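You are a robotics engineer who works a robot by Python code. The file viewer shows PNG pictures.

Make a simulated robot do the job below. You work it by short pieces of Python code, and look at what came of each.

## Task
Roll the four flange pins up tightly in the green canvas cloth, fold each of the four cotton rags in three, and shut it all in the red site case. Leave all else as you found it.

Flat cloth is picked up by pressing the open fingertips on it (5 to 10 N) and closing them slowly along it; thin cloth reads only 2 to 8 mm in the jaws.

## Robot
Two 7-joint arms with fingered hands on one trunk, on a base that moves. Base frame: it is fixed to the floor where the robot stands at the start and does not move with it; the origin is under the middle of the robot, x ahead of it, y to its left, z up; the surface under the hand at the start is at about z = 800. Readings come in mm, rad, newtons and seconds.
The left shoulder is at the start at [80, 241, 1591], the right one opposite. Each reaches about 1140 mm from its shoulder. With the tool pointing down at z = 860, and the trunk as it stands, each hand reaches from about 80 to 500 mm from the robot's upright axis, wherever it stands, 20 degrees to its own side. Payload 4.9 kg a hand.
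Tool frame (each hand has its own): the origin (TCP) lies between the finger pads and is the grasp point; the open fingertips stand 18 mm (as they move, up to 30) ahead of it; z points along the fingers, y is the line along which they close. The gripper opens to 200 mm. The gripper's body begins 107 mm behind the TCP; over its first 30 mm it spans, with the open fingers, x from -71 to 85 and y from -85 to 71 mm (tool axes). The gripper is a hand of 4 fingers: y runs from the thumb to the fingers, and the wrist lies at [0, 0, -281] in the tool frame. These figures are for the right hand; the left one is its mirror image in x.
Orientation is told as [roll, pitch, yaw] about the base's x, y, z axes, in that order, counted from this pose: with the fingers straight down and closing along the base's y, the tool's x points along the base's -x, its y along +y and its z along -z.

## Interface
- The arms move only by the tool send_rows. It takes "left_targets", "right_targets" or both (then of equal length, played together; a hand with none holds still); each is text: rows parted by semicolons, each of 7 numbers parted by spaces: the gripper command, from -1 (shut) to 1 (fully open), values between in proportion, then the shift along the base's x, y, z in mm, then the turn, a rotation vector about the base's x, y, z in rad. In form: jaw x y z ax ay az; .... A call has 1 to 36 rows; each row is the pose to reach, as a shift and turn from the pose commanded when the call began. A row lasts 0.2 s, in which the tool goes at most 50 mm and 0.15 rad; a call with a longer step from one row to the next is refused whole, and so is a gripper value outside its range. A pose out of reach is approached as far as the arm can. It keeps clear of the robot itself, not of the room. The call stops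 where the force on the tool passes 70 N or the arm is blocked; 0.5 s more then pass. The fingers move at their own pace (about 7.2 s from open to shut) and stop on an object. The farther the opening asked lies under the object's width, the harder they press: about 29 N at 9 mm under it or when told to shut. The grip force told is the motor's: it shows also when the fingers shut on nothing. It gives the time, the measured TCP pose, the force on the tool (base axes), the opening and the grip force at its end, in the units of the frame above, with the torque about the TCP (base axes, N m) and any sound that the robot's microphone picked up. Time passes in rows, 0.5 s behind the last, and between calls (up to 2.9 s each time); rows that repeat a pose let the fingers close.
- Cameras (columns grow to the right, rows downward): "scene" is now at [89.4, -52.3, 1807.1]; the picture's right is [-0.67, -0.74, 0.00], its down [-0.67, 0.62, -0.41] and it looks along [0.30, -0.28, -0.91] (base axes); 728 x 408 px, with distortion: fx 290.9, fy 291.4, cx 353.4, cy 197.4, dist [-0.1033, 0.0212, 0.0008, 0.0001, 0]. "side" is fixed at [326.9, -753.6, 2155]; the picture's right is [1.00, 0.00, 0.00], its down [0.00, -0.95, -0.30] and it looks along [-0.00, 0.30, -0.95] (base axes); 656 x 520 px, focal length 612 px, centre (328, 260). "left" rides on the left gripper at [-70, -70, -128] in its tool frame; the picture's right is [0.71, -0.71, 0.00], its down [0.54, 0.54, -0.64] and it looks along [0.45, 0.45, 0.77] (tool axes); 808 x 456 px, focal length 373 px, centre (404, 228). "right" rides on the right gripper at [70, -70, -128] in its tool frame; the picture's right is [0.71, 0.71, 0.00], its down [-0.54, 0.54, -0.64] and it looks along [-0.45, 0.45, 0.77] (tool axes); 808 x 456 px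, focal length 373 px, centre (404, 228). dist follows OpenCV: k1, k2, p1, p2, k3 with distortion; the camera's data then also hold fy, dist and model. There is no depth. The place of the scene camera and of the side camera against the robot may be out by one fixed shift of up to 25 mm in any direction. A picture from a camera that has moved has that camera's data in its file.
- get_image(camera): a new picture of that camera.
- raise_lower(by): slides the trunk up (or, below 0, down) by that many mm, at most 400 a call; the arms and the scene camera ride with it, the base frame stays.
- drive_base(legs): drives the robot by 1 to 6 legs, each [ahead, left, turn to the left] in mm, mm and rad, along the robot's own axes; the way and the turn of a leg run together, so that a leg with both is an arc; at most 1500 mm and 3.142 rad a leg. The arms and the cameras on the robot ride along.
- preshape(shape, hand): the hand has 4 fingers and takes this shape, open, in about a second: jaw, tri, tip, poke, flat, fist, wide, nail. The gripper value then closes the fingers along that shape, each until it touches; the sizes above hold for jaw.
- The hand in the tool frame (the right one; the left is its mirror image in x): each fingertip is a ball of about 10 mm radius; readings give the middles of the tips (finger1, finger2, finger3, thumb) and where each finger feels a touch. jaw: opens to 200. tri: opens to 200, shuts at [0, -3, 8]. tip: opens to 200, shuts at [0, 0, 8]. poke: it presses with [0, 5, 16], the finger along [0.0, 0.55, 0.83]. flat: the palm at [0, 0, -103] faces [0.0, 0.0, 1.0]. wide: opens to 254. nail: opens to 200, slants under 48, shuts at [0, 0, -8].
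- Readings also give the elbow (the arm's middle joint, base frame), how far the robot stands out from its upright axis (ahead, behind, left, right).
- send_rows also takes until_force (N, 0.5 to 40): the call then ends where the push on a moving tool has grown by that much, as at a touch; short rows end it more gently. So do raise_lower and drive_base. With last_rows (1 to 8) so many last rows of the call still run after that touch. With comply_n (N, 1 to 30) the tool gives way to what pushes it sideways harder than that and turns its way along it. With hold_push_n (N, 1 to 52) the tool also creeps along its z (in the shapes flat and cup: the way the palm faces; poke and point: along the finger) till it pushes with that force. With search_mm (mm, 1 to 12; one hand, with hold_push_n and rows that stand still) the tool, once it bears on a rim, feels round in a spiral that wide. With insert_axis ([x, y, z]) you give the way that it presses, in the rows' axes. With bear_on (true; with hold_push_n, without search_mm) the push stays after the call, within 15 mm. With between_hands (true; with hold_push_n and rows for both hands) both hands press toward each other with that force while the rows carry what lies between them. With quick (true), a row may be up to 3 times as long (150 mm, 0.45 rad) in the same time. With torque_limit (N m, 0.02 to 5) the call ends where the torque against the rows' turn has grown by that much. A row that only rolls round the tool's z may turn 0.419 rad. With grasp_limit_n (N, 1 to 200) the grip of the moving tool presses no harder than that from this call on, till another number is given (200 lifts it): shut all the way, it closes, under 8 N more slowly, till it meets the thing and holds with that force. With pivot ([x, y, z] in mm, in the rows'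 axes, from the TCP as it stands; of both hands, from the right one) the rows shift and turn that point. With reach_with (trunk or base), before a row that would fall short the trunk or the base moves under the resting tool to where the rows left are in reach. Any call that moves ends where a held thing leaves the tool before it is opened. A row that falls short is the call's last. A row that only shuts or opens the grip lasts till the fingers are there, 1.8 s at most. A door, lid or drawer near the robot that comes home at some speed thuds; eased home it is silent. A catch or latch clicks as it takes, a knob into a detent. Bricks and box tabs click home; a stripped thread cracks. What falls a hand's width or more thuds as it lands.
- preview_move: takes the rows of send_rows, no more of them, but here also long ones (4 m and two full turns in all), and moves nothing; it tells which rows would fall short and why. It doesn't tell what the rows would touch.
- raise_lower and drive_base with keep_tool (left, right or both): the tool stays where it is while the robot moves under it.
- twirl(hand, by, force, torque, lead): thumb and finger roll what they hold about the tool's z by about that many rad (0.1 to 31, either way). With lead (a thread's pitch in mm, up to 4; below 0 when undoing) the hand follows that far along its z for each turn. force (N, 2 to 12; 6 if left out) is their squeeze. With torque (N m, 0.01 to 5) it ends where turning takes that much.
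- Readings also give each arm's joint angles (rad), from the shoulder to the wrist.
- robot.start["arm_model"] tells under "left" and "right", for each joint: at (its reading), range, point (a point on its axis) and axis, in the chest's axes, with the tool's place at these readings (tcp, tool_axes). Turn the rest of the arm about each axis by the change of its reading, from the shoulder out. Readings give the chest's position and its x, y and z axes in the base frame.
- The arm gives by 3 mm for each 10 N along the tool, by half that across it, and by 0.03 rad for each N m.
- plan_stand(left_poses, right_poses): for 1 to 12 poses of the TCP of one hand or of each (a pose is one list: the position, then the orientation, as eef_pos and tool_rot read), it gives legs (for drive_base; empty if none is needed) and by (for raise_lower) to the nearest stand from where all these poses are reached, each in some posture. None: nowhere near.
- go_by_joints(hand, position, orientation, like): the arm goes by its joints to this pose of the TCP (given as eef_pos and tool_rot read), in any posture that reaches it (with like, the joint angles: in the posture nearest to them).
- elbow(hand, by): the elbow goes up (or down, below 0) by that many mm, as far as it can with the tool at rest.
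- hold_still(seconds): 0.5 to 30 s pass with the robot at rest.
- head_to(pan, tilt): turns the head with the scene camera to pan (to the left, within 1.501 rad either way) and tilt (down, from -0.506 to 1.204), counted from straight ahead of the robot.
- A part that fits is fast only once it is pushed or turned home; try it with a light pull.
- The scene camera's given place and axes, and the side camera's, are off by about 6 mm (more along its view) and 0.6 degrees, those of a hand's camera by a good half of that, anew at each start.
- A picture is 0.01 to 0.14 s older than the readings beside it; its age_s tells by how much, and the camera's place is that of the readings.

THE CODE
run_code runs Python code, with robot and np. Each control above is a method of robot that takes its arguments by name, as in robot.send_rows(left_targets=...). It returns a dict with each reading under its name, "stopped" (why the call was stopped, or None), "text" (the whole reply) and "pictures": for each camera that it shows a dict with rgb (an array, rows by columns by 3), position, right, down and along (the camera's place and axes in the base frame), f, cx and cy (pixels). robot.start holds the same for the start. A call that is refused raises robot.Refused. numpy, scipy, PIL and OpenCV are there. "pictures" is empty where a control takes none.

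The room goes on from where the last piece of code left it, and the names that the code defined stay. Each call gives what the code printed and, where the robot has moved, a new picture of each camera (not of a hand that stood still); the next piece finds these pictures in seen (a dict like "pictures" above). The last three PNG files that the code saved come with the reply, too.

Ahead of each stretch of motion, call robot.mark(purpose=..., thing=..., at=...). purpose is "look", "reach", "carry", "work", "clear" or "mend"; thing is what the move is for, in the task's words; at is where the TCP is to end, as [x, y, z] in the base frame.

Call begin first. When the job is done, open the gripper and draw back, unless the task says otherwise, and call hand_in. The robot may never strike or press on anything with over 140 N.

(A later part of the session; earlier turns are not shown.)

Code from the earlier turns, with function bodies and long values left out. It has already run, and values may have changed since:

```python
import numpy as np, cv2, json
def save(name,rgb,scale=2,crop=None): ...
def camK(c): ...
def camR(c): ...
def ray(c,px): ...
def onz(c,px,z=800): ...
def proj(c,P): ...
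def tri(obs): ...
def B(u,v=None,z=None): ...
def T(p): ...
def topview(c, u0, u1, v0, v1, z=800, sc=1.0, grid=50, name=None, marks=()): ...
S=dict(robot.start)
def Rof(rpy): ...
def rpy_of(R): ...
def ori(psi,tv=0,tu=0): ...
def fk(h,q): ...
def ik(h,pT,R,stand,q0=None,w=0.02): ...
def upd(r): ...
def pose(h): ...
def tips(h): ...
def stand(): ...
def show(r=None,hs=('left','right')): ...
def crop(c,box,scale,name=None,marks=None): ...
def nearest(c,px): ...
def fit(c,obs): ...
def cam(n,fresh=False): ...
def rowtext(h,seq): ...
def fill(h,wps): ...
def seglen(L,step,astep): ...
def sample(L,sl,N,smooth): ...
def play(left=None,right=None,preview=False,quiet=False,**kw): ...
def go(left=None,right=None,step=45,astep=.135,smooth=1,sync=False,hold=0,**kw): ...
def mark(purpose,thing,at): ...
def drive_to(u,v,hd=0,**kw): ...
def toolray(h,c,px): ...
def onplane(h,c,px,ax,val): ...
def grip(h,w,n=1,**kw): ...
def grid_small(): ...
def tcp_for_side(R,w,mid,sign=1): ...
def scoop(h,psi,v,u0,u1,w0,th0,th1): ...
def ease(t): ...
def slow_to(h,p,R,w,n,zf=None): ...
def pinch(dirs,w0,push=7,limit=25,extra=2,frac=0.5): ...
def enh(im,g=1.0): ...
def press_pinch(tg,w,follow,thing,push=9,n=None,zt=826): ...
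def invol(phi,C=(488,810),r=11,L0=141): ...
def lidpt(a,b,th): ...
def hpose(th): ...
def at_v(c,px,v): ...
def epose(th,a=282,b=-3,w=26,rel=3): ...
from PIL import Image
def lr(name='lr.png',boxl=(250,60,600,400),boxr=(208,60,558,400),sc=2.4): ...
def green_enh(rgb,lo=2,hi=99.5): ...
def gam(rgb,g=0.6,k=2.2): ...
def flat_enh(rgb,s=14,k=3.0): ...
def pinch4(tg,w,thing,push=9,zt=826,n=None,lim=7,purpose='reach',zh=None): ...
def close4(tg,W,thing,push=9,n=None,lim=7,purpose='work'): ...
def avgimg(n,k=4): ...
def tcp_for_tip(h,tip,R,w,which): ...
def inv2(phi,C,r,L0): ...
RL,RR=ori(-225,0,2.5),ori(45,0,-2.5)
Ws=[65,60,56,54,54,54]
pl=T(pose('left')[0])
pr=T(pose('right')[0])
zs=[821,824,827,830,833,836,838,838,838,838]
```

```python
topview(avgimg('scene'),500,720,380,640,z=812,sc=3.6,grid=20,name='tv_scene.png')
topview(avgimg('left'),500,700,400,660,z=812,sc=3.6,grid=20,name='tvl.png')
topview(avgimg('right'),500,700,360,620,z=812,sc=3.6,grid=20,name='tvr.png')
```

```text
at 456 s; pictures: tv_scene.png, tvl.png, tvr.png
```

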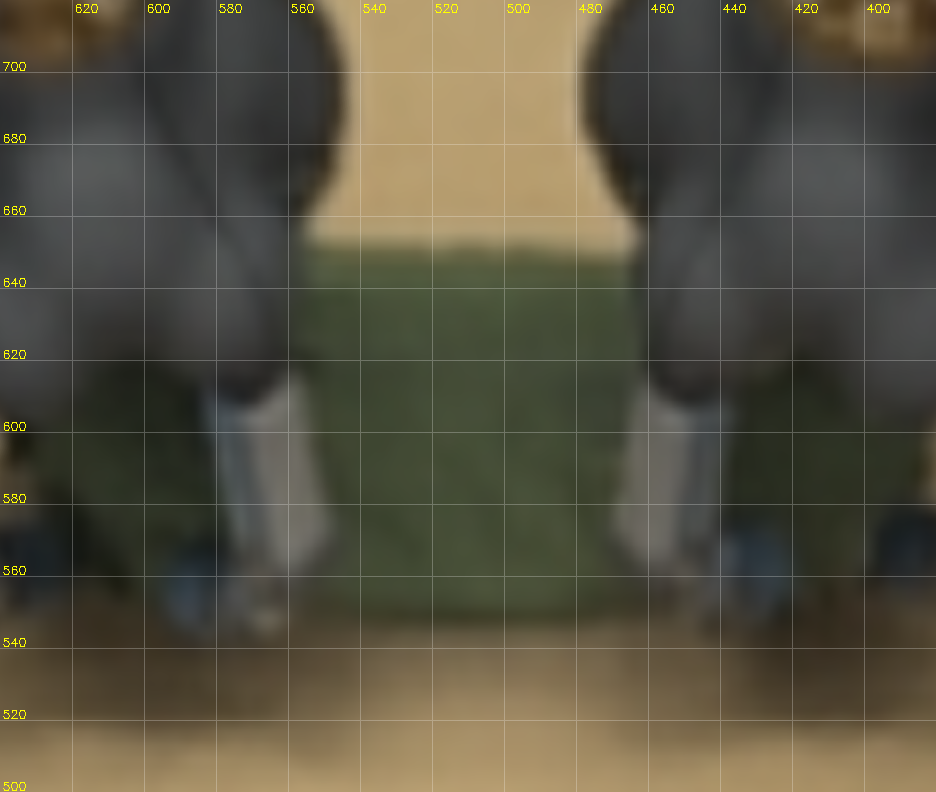

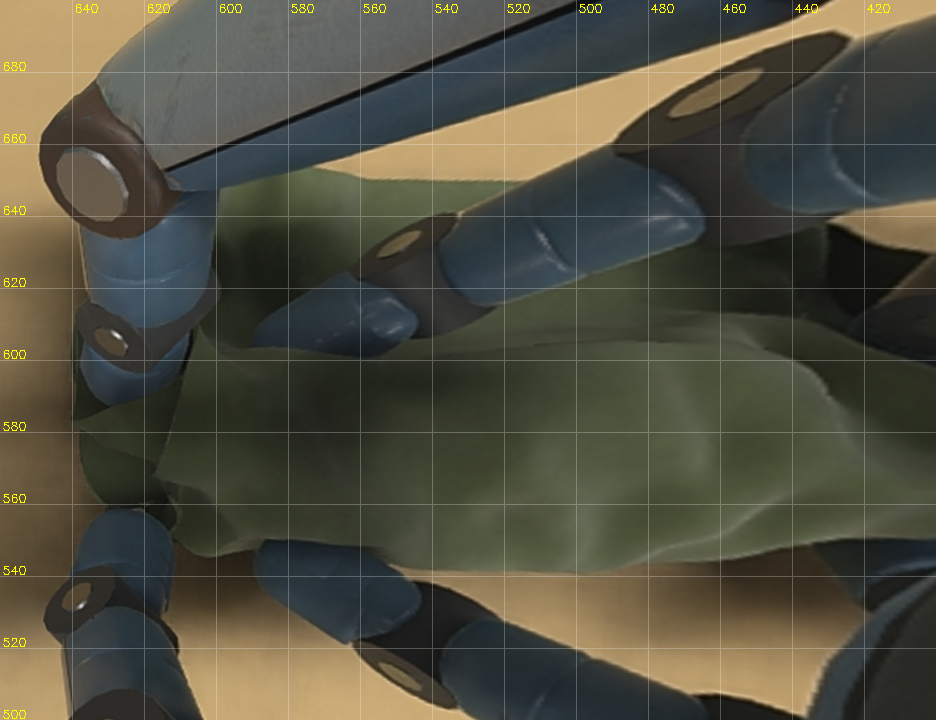

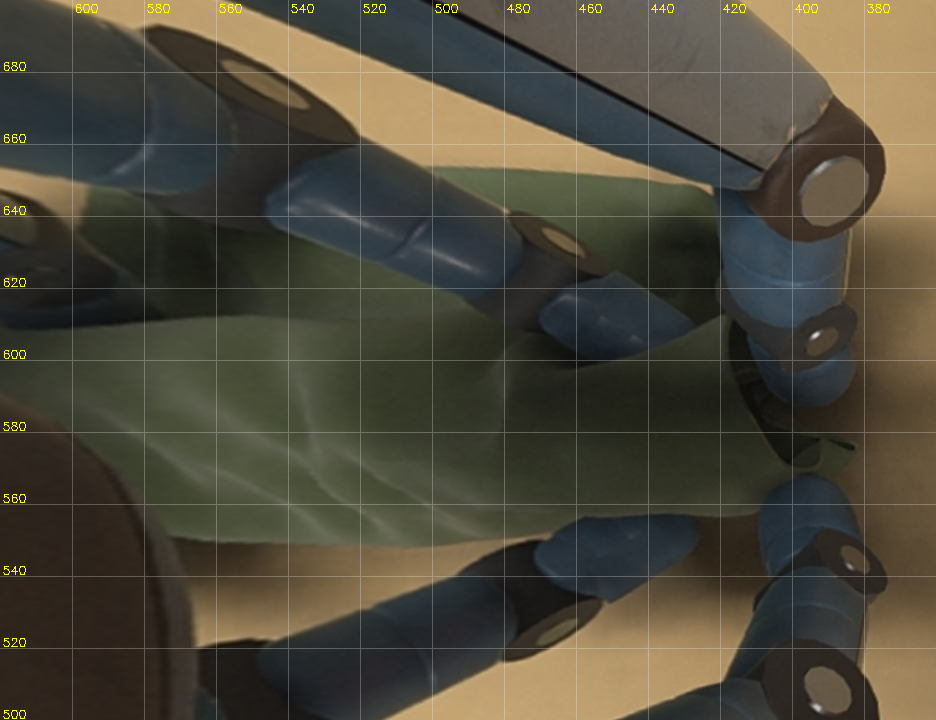

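```python
mark('mend','rolled flange pins',[592,628,821])
L=[];Rr_=[]
for w,z,du in [(54,836,0),(60,836,0),(66,836,0),(72,836,0),(78,836,0),(84,836,0),(90,835,0),(94,832,0),(94,828,0),(94,824,0),(94,821,0)]:
    s=(w/2+10)/2**.5
    L.append((np.array([580+du,580+s,z]),RL,w));Rr_.append((np.array([579+du,434-s,z]),RR,w))
play(left=L,right=Rr_,quiet=True)
print(tips('left'),tips('right'),T(S['left_force']),T(S['right_force']))
L=[];Rr_=[]
zl=T(S['left_eef_pos'])[2];zr=T(S['right_eef_pos'])[2]
for w in [99,104,109,114,119,124,129,129]:
    s=(w/2+10)/2**.5;du=s-(94/2+10)/2**.5
    L.append((np.array([580+du,580+s,zl]),RL,w));Rr_.append((np.array([579+du,434-s,zr]),RR,w))
play(left=L,right=Rr_,hold_push_n=6,quiet=True)
print(tips('left'),tips('right'),T(S['left_force']),T(S['right_force']))
mark('clear','rolled flange pins',[580,680,900])
go(left=[((594,635,862),RL,135),((570,720,915),RL,135)],right=[((593,379,862),RR,135),((585,385,900),ori(35),160)],step=28,quiet=True)
topview(avgimg('scene'),500,720,360,660,z=812,sc=3.2,grid=20,name='tv_scene.png')
topview(avgimg('left'),500,700,380,660,z=812,sc=3.4,grid=20,name='tvl.png')
lr(boxl=(220,100,620,440),boxr=(190,60,590,400),sc=2.1)
```

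```text
[[539.8 661.2 815.1]
 [538.7 581.3 811. ]
 [620.1 580.3 812. ]
 [620.6 660.5 815.5]] [[539.1 353.7 815.5]
 [539.5 434.2 812.6]
 [620.1 433.2 812.8]
 [619.9 353.6 816.2]] [-2.1 -0.6  3.7] [0.4 0.4 2.3]
[[538.7 684.6 815.8]
 [535.2 576.1 811.5]
 [646.2 577.7 811. ]
 [644.  685.8 814.8]] [[539.9 329.9 814.6]
 [535.6 436.6 810.6]
 [648.  438.8 811.3]
 [644.4 329.6 814.7]] [-3.5  1.   5. ] [-0.2  0.8  8.1]
at 463 s; pictures: scene, right, left, side, tv_scene.png, tvl.png, lr.png
```

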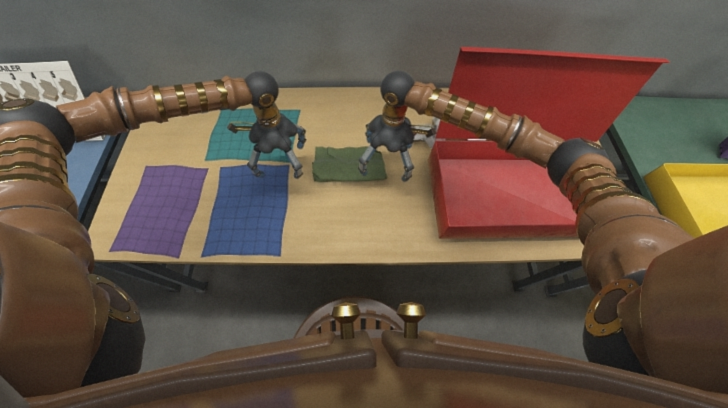

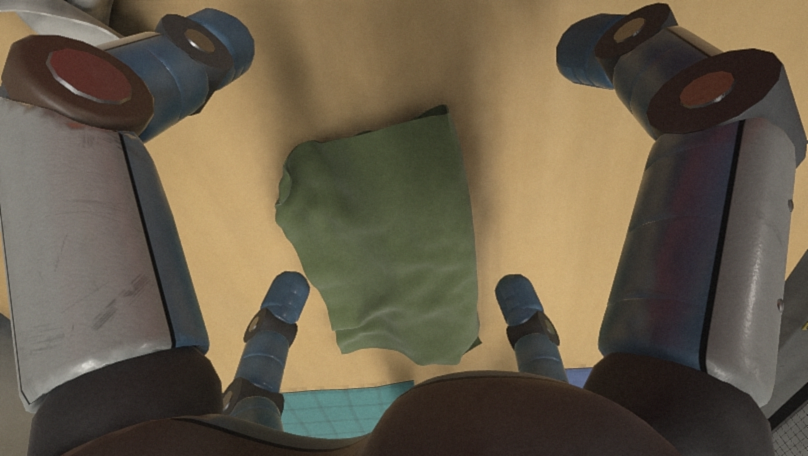

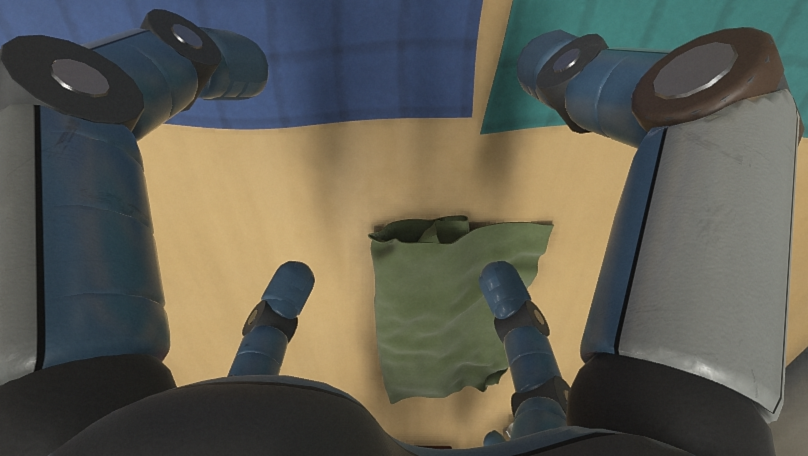

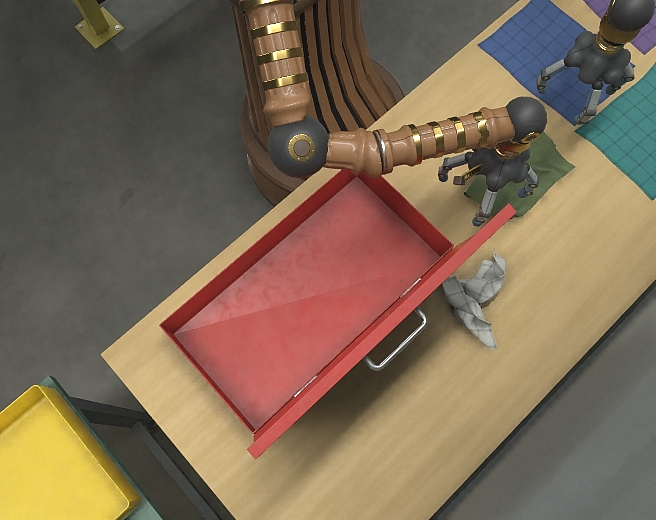

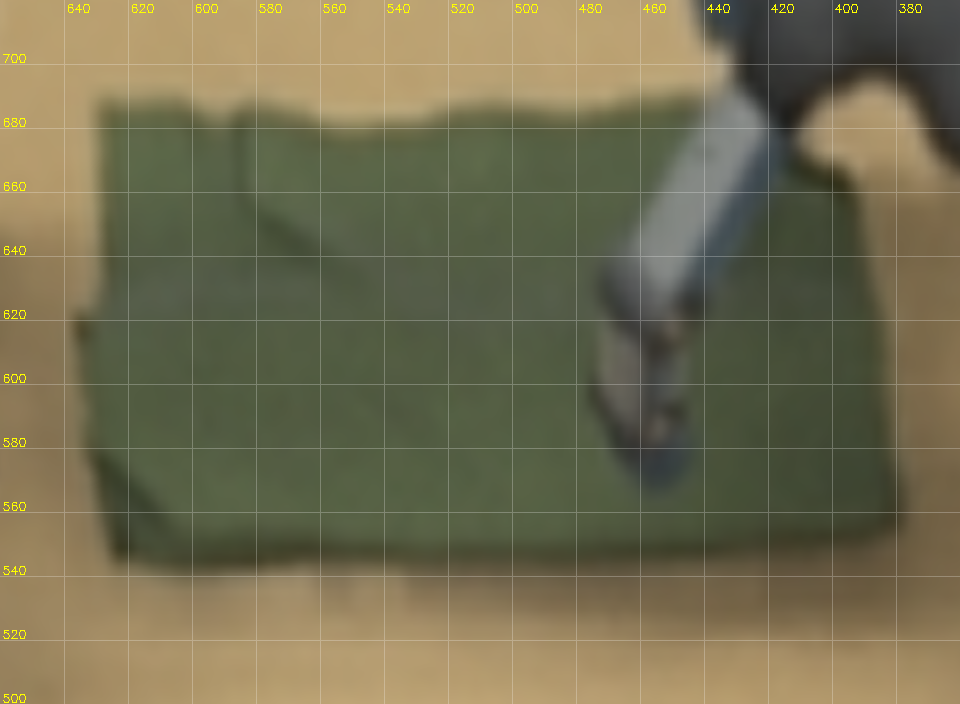

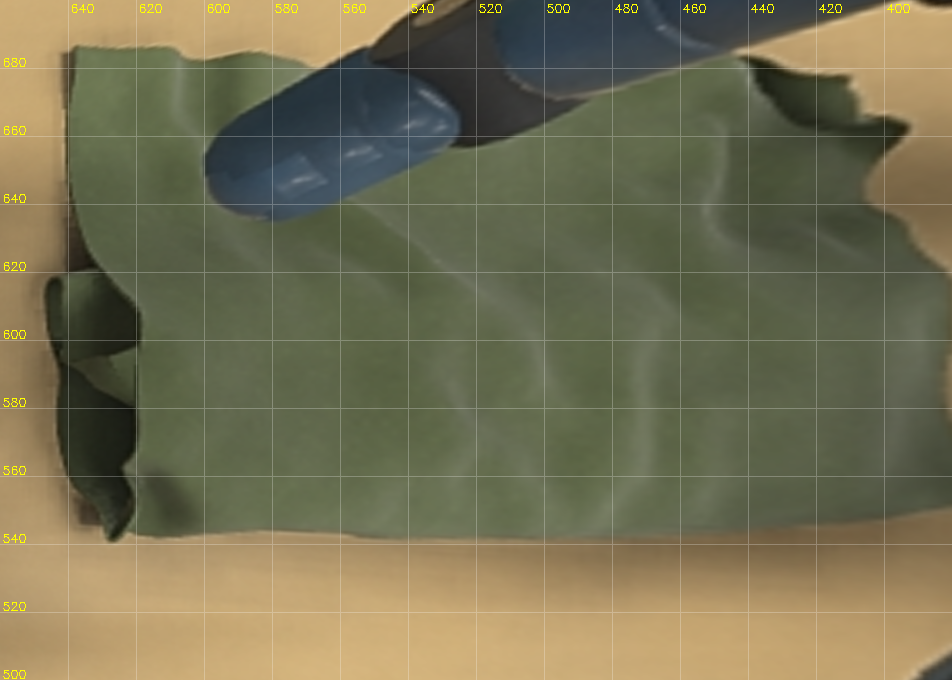

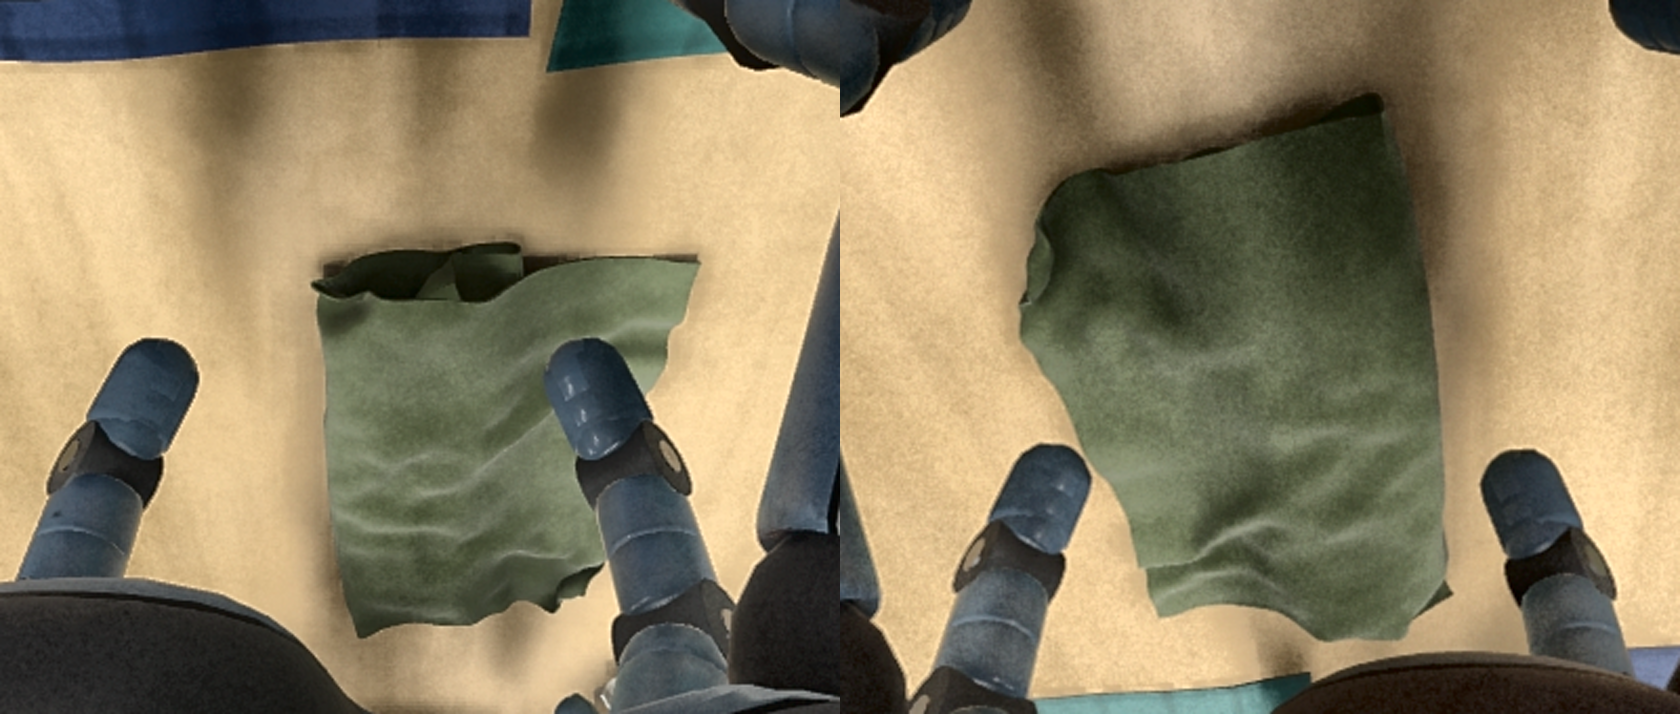

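```python
mark('reach','rolled flange pins',[580,630,821])
play(left=slow_to('left',(580,631,866),RL,124,9),right=slow_to('right',(581,383,866),RR,124,9),quiet=True)
go(left=[((580,631,827),RL,124)],right=[((581,383,827),RR,124)],step=14,quiet=True)
play(left=[(np.array([580,631,823.]),RL,124)]*4,right=[(np.array([581,383,823.]),RR,124)]*4,hold_push_n=12,quiet=True)
print(tips('left'),tips('right'))
mark('work','rolled flange pins',[578,604,820])
pl=T(pose('left')[0]);pr=T(pose('right')[0]);n=26
play(left=[(pl+np.array([-2,-27,0])*min(1,(i+1)/15),RL,0) for i in range(n)],right=[(pr+np.array([-2,27,0])*min(1,(i+1)/15),RR,0) for i in range(n)],hold_push_n=12,grasp_limit_n=7)
print(tips('left'),tips('right'));print(S['left_fingertips'],S['right_fingertips'])
lr(boxl=(220,100,620,440),boxr=(190,100,590,440),sc=2.1)
```

```text
[[528.9 681.1 813.8]
 [529.7 581.1 811.3]
 [629.  581.  811.2]
 [630.3 681.  814.2]] [[531.1 333.  812.8]
 [531.2 433.2 811.7]
 [631.7 432.9 811.6]
 [631.6 333.3 814.3]]
  > left_mean force: [5.68, 6.54, 12.06]
  > left_touch: [-, [-2.1, 50.0, 17.8], [52.2, -1.8, 19.4], -]
  > right_mean force: [-3.0, -2.94, 12.19]
  > right_touch: [-, [1.4, 43.2, 17.5], -, -]
  > left joints allow a turn about the tool's z of: [1.92, -4.887]
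  > right joints allow a turn about the tool's z of: [4.887, -1.92]
left T [578.9 606.4 820.6] psi,tv,tu [135.3   0.    3.2] F [-0.3  6.1  9.9] w 42.2 g 6.9 q [0.6, 1.2, -1.97, 1.61, 1.13, -1.26, -1.18]
right T [579.9 408.5 820.5] psi,tv,tu [44.7  0.2 -3. ] F [ 0.3 -3.9 12.6] w 17.6 g 7.0 q [0.56, 0.98, -1.74, 1.56, 0.95, -1.47, -1.25]
t 473.9 stand [ -48.4  480.9    0.2 1441.5]
[[582.2 603.4 818.3]
 [537.8 575.8 812.3]
 [621.5 574.5 812.2]
 [595.3 623.4 813.7]] [[569.7 404.9 811.7]
 [544.3 435.8 811. ]
 [619.2 435.2 811.8]
 [584.1 404.1 811.9]]
[[4.5, -0.1, 2.1], [-7.4, 50.9, 6.6], [53.0, -7.0, 6.6], [0.0, -23.3, 7.8]] [[9.5, 4.9, 9.0], [5.8, 44.8, 8.2], [-47.0, -8.4, 7.1], [-0.2, -5.8, 8.8]]
at 474 s; pictures: scene, right, left, side, lr.png
```

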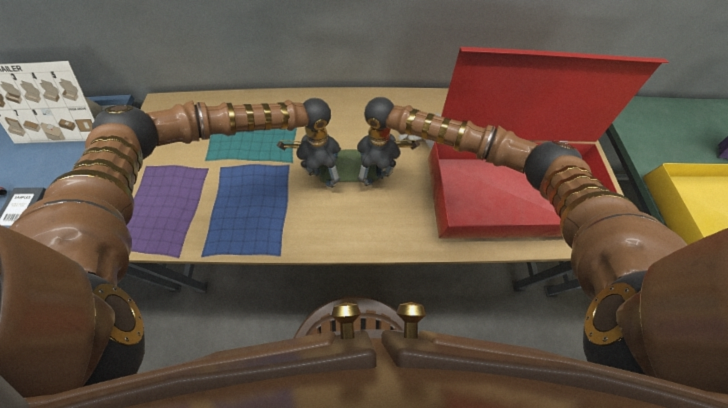

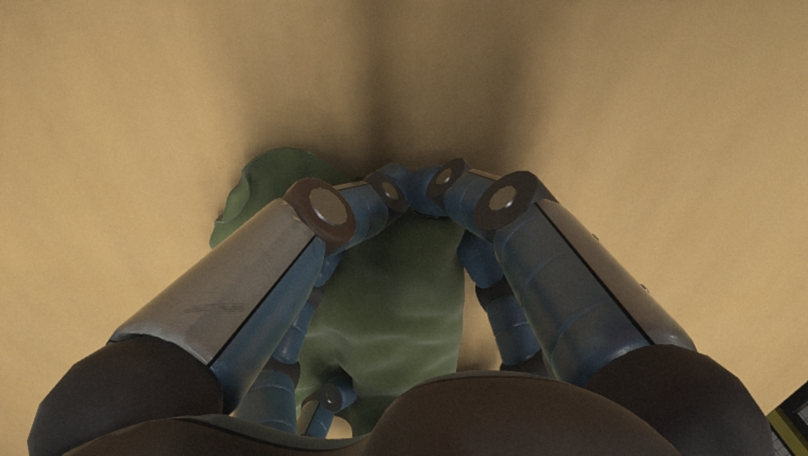

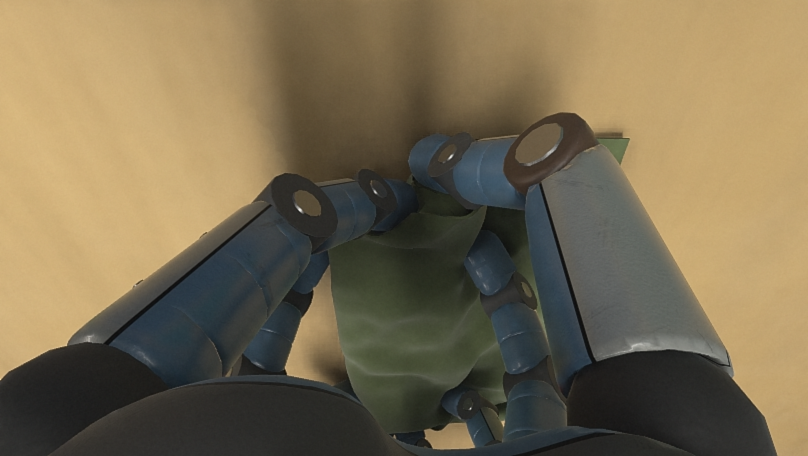

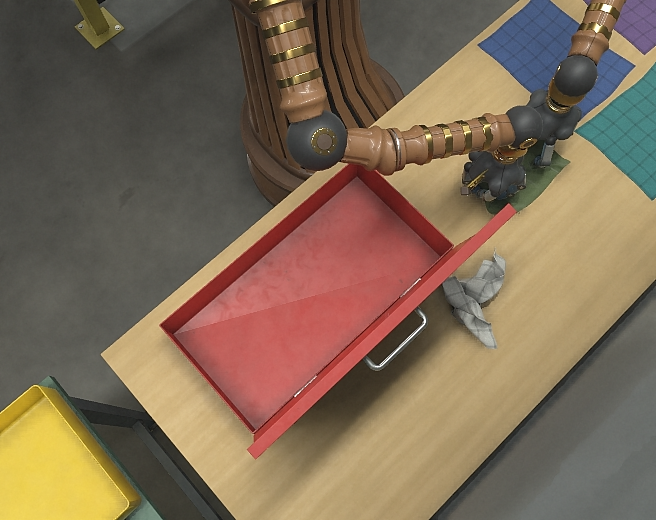

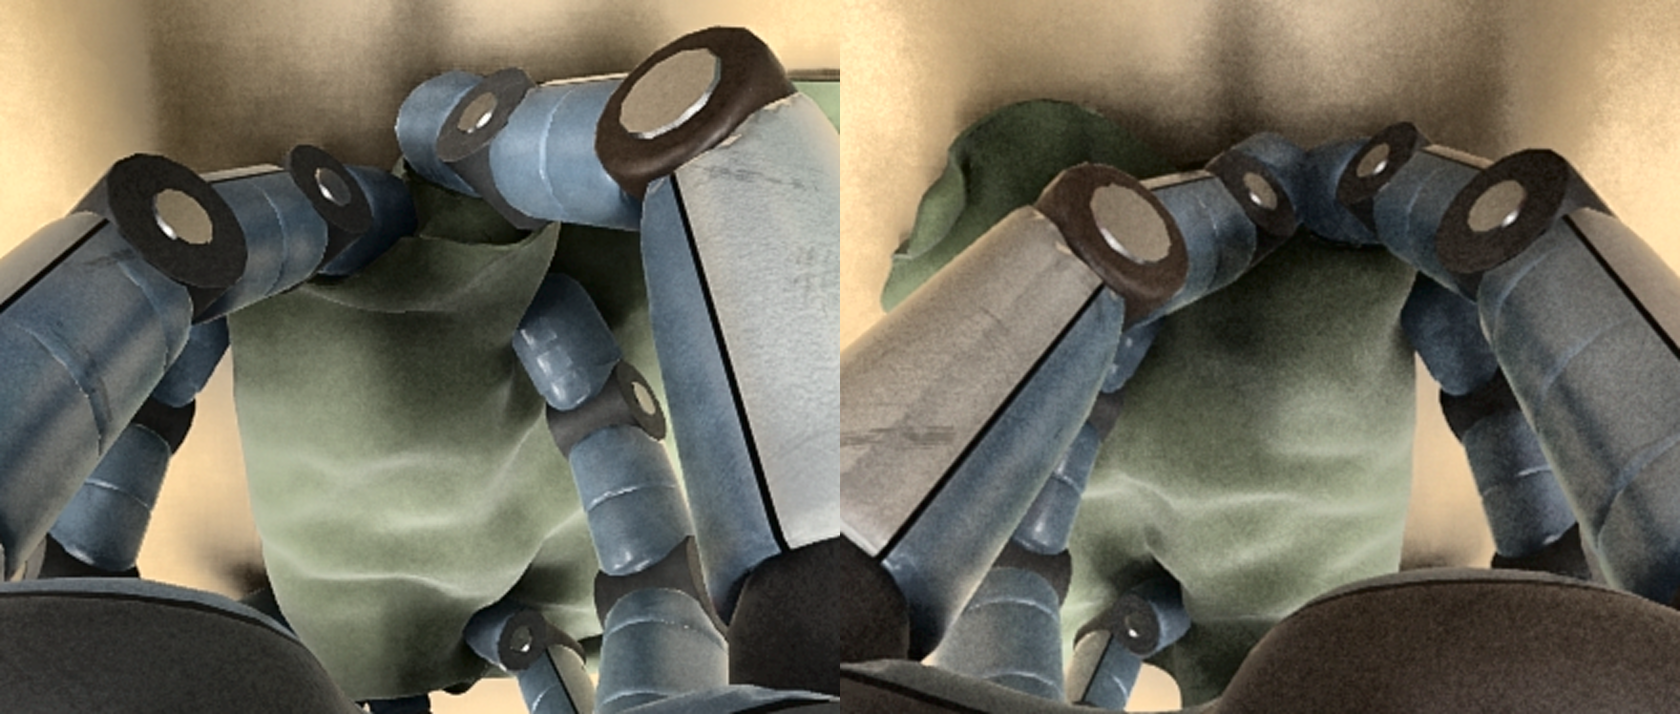

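```python
pl=T(pose('left')[0]);pr=T(pose('right')[0]);n=10
play(left=[(pl,RL,0)]*n,right=[(pr,RR,0)]*n,hold_push_n=14,grasp_limit_n=18)
print(tips('left'),tips('right'));print(S['left_fingertips'],S['right_fingertips'])
lr(boxl=(220,100,620,440),boxr=(190,100,590,440),sc=2.1)
```

```text
> left_mean force: [3.49, 6.59, 14.1]
  > left_touch: [[16.5, 0.7, 4.1], -, [49.6, -6.2, 15.4], -]
  > right_mean force: [-4.77, -3.7, 14.78]
  > right_touch: [-, [1.2, 34.8, 12.2], [-40.7, -7.9, 11.5], -]
  > left joints allow a turn about the tool's z of: [1.92, -4.887]
  > right joints allow a turn about the tool's z of: [4.887, -1.92]
left T [578.4 606.9 819.4] psi,tv,tu [135.5  -0.6   2.5] F [-3.   8.3 15. ] w 37.0 g 18.3 q [0.61, 1.19, -1.97, 1.62, 1.12, -1.25, -1.18]
right T [579.6 407.  821.5] psi,tv,tu [44.8  0.4 -3. ] F [-0.6 -6.  12.6] w 12.2 g 4.5 q [0.57, 0.98, -1.74, 1.56, 0.95, -1.47, -1.26]
t 476.7 stand [ -48.4  481.     0.2 1441.4]
[[587.9 594.4 819.9]
 [545.  582.6 813.5]
 [623.4 577.4 811.5]
 [587.7 615.6 816.1]] [[568.  407.8 811.5]
 [547.5 430.1 812.9]
 [612.9 423.1 815.3]
 [582.8 404.8 811.6]]
[[15.5, 2.3, -0.9], [-6.7, 41.0, 4.5], [52.9, -10.2, 7.1], [0.6, -12.5, 3.8]] [[7.3, 9.1, 10.0], [6.2, 39.3, 7.6], [-35.2, -11.9, 5.1], [-1.1, -3.5, 10.0]]
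at 477 s; pictures: scene, right, left, side, lr.png
```

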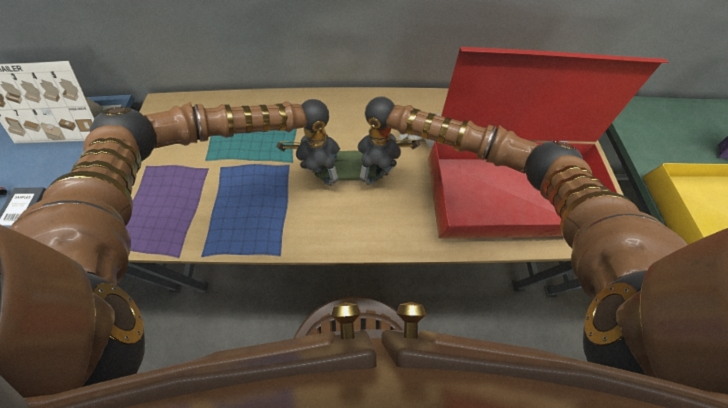

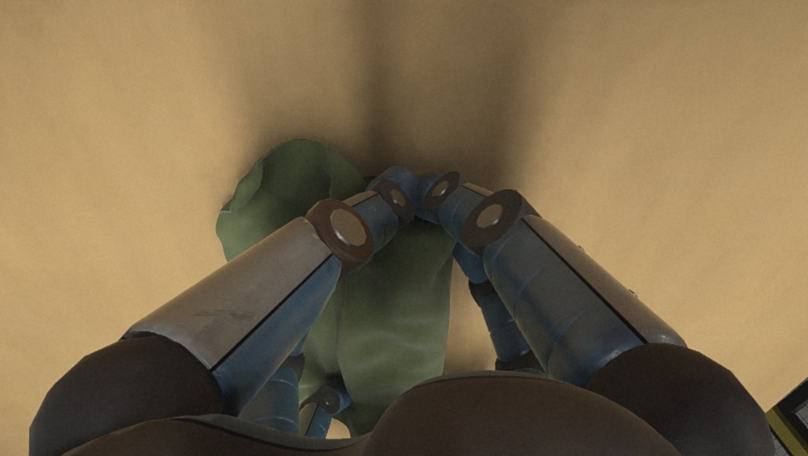

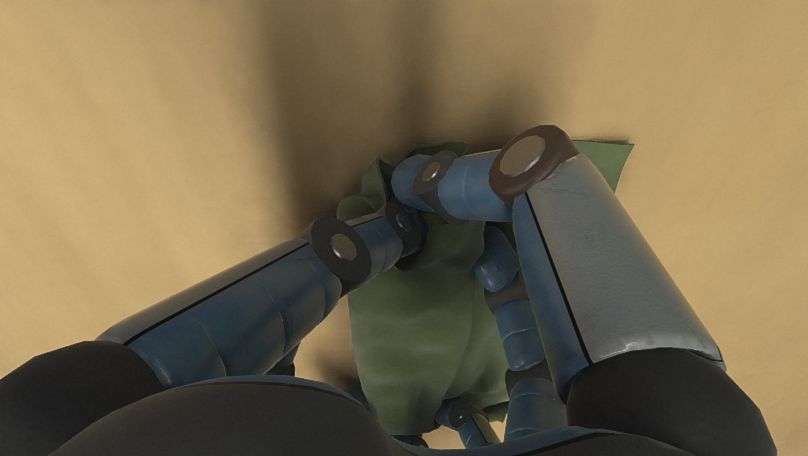

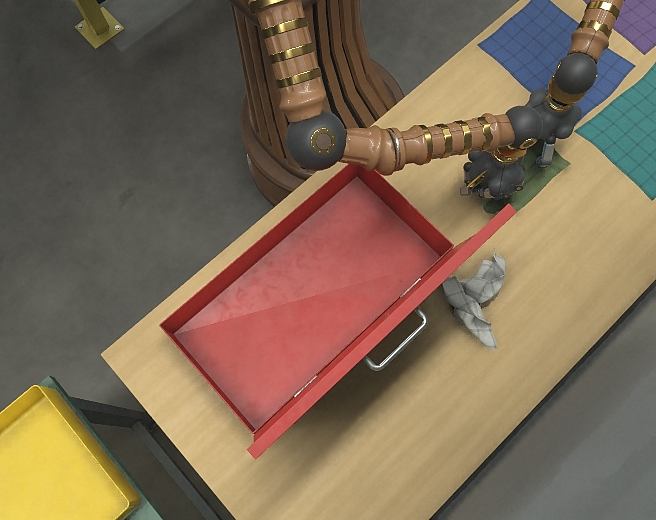

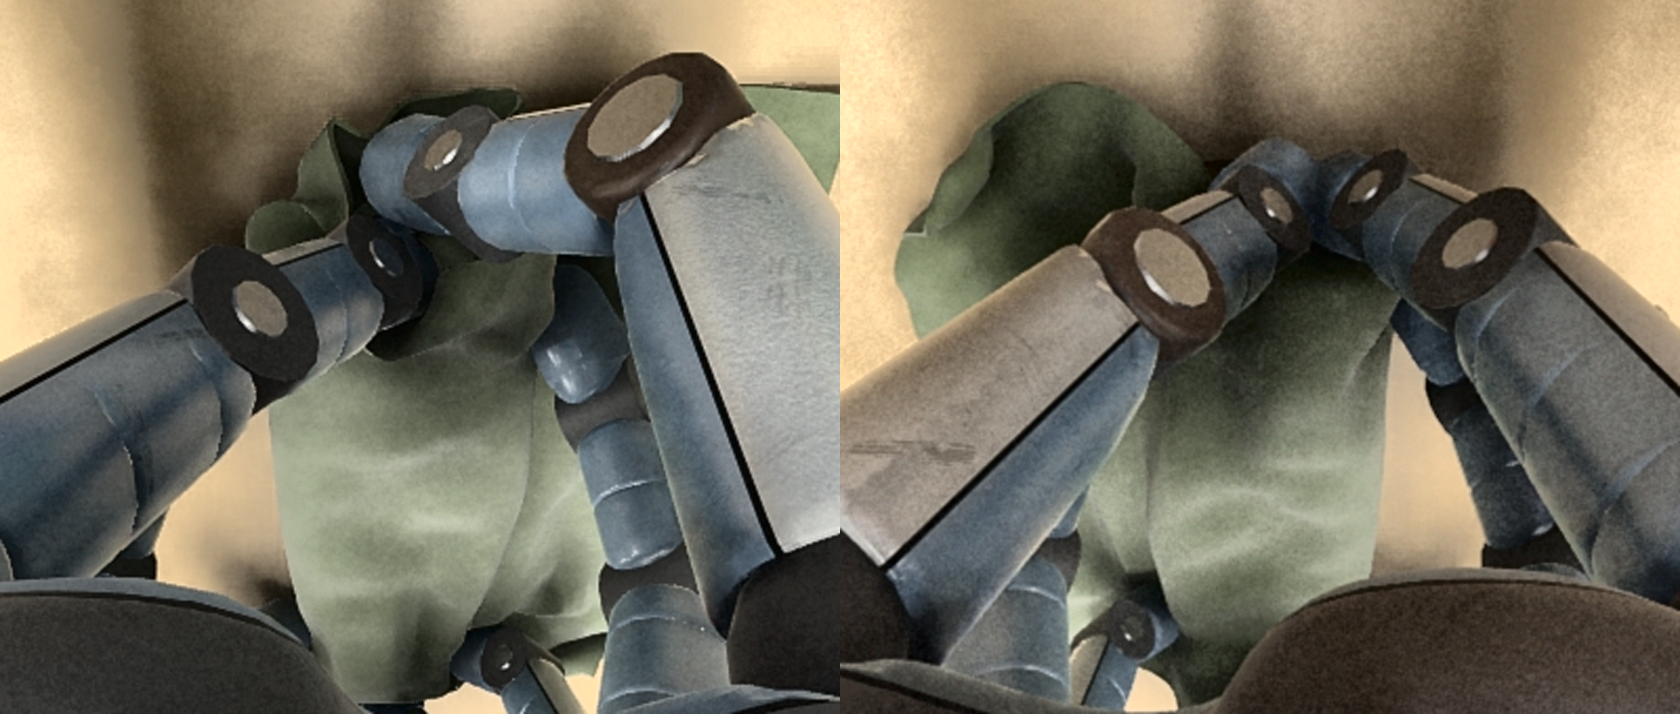

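```python
mark('carry','rolled flange pins',[578,606,838])
pl=T(pose('left')[0]);pr=T(pose('right')[0])
zs=[821,823,826,829,832,835,838,840,840,840,840]
play(left=[(np.array([pl[0],pl[1],z]),RL,0) for z in zs],right=[(np.array([pr[0],pr[1],z]),RR,0) for z in zs])
print(tips('left'),tips('right'));print(S['left_fingertips'],S['right_fingertips'])
lr(boxl=(220,100,620,440),boxr=(190,100,590,440),sc=2.1)
```

```text
> left_mean force: [1.37, 1.93, 1.52]
  > left_touch: [[23.6, 2.2, -3.3], [3.0, 19.1, 11.4], [43.4, -5.4, 8.3], -]
  > right_mean force: [-2.2, -1.48, 0.29]
  > right_touch: [-, [-3.7, 28.1, 16.4], [-26.5, 1.3, 14.5], -]
  > left joints allow a turn about the tool's z of: [1.92, -4.887]
  > right joints allow a turn about the tool's z of: [4.887, -1.92]
left T [578.2 604.2 834.6] psi,tv,tu [134.8   0.4   3. ] F [-0.4  2.   2.1] w 26.9 g 18.4 q [0.61, 1.21, -1.96, 1.63, 1.14, -1.29, -1.19]
right T [578.6 409.1 834.4] psi,tv,tu [45.3 -0.1 -2.6] F [-0.5 -2.4  0.2] w 9.2 g 18.4 q [0.58, 0.99, -1.74, 1.6, 0.95, -1.49, -1.25]
t 479.9 stand [ -48.4  480.9    0.2 1441.4]
[[586.5 585.3 837. ]
 [559.7 589.4 833.4]
 [620.3 574.4 824.3]
 [580.7 607.3 833.9]] [[567.5 411.3 823.3]
 [555.  428.3 828.5]
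 [604.2 427.2 829.9]
 [580.1 406.7 824.9]]
[[19.1, 7.3, -3.4], [-2.5, 23.6, 0.6], [51.2, -8.7, 8.4], [-0.4, -4.0, 0.8]] [[5.9, 9.8, 11.0], [2.8, 30.4, 5.0], [-31.0, -5.4, 3.8], [0.4, -2.5, 9.6]]
at 481 s; pictures: scene, right, left, side, lr.png
```

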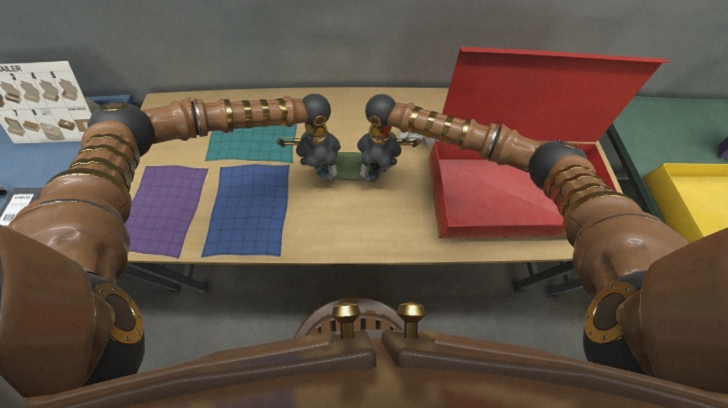

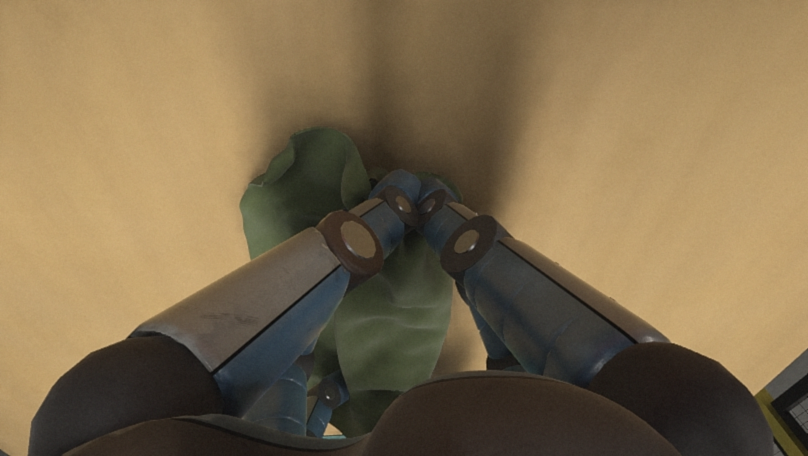

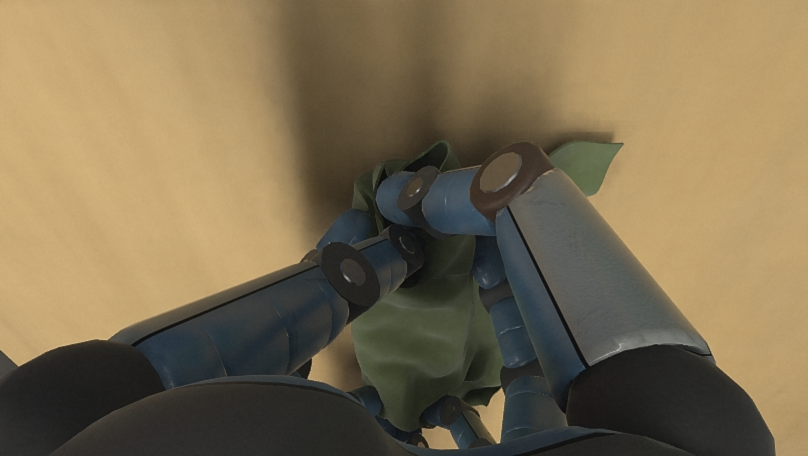

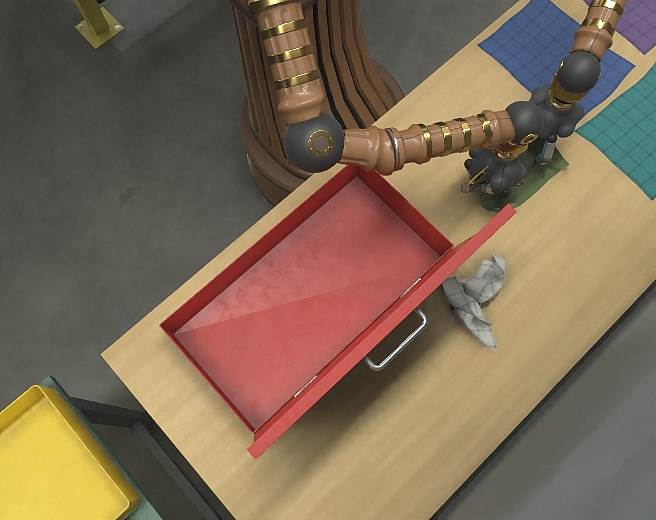

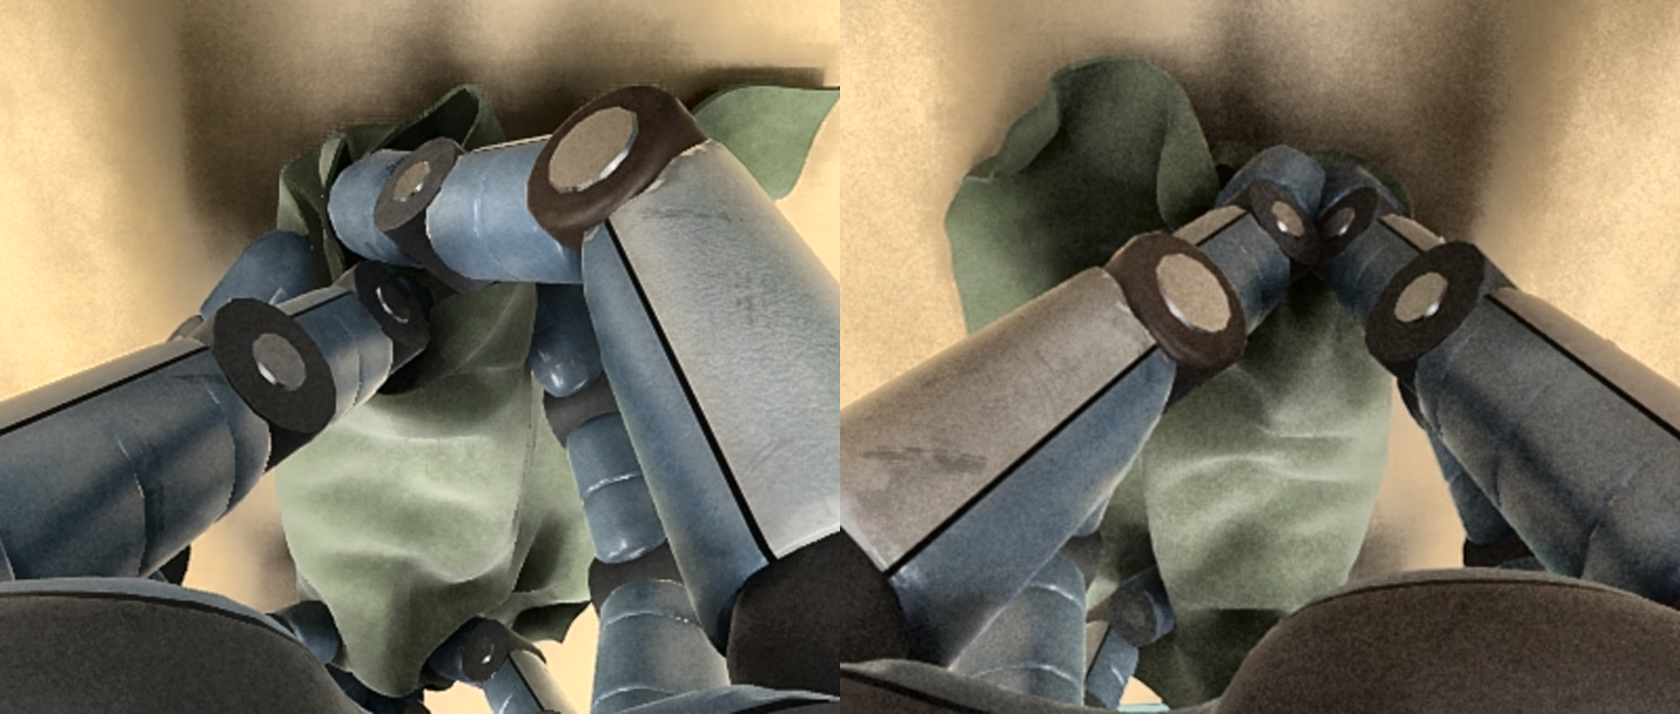

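```python
pl=T(pose('left')[0]);pr=T(pose('right')[0])
zs=[838,841,844,847,850,852,852,852,852]
play(left=[(np.array([pl[0],pl[1],z]),RL,0) for z in zs],right=[(np.array([pr[0],pr[1],z]),RR,0) for z in zs])
print(tips('left'),tips('right'));print(S['left_fingertips'],S['right_fingertips'])
lr(boxl=(220,100,620,440),boxr=(190,100,590,440),sc=2.1)
acc=avgimg('scene')['rgb'];Image.fromarray(cv2.resize(gam(acc[130:200,290:410],1,1.6),None,fx=9,fy=9,interpolation=cv2.INTER_CUBIC)).save('b.png')
```

```text
> left_mean force: [-0.96, 0.65, -6.71]
  > left_touch: [[22.8, 2.2, -2.7], -, [43.2, -3.2, 7.5], [9.0, -7.5, -1.8]]
  > right_mean force: [0.74, 1.11, -5.02]
  > left joints allow a turn about the tool's z of: [1.92, -4.887]
  > right joints allow a turn about the tool's z of: [4.887, -1.92]
left T [577.6 604.6 851.5] psi,tv,tu [134.7   0.3   2.8] F [-1.3 -0.3 -6.9] w 23.1 g 18.1 q [0.62, 1.23, -1.94, 1.67, 1.15, -1.31, -1.18]
right T [579.  409.4 851.1] psi,tv,tu [44.9 -0.1 -2.6] F [-0.5  1.3 -5. ] w 7.8 g 18.6 q [0.59, 1.0, -1.72, 1.63, 0.96, -1.52, -1.23]
t 486.3 stand [ -48.4  480.9    0.2 1441.3]
[[584.9 585.  852.9]
 [561.6 590.1 850.2]
 [618.3 575.5 840.4]
 [578.9 606.  850.1]] [[569.3 413.7 840.6]
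 [557.3 430.2 845.2]
 [593.4 423.9 851. ]
 [580.5 406.9 841.6]]
[[19.0, 8.5, -2.4], [-0.9, 21.6, 0.7], [49.7, -8.2, 9.5], [-0.1, -1.9, 1.5]] [[3.5, 10.2, 10.3], [0.5, 30.2, 4.9], [-20.4, 0.1, -0.5], [0.4, -2.5, 9.6]]
at 487 s; pictures: scene, right, left, side, lr.png, b.png
```

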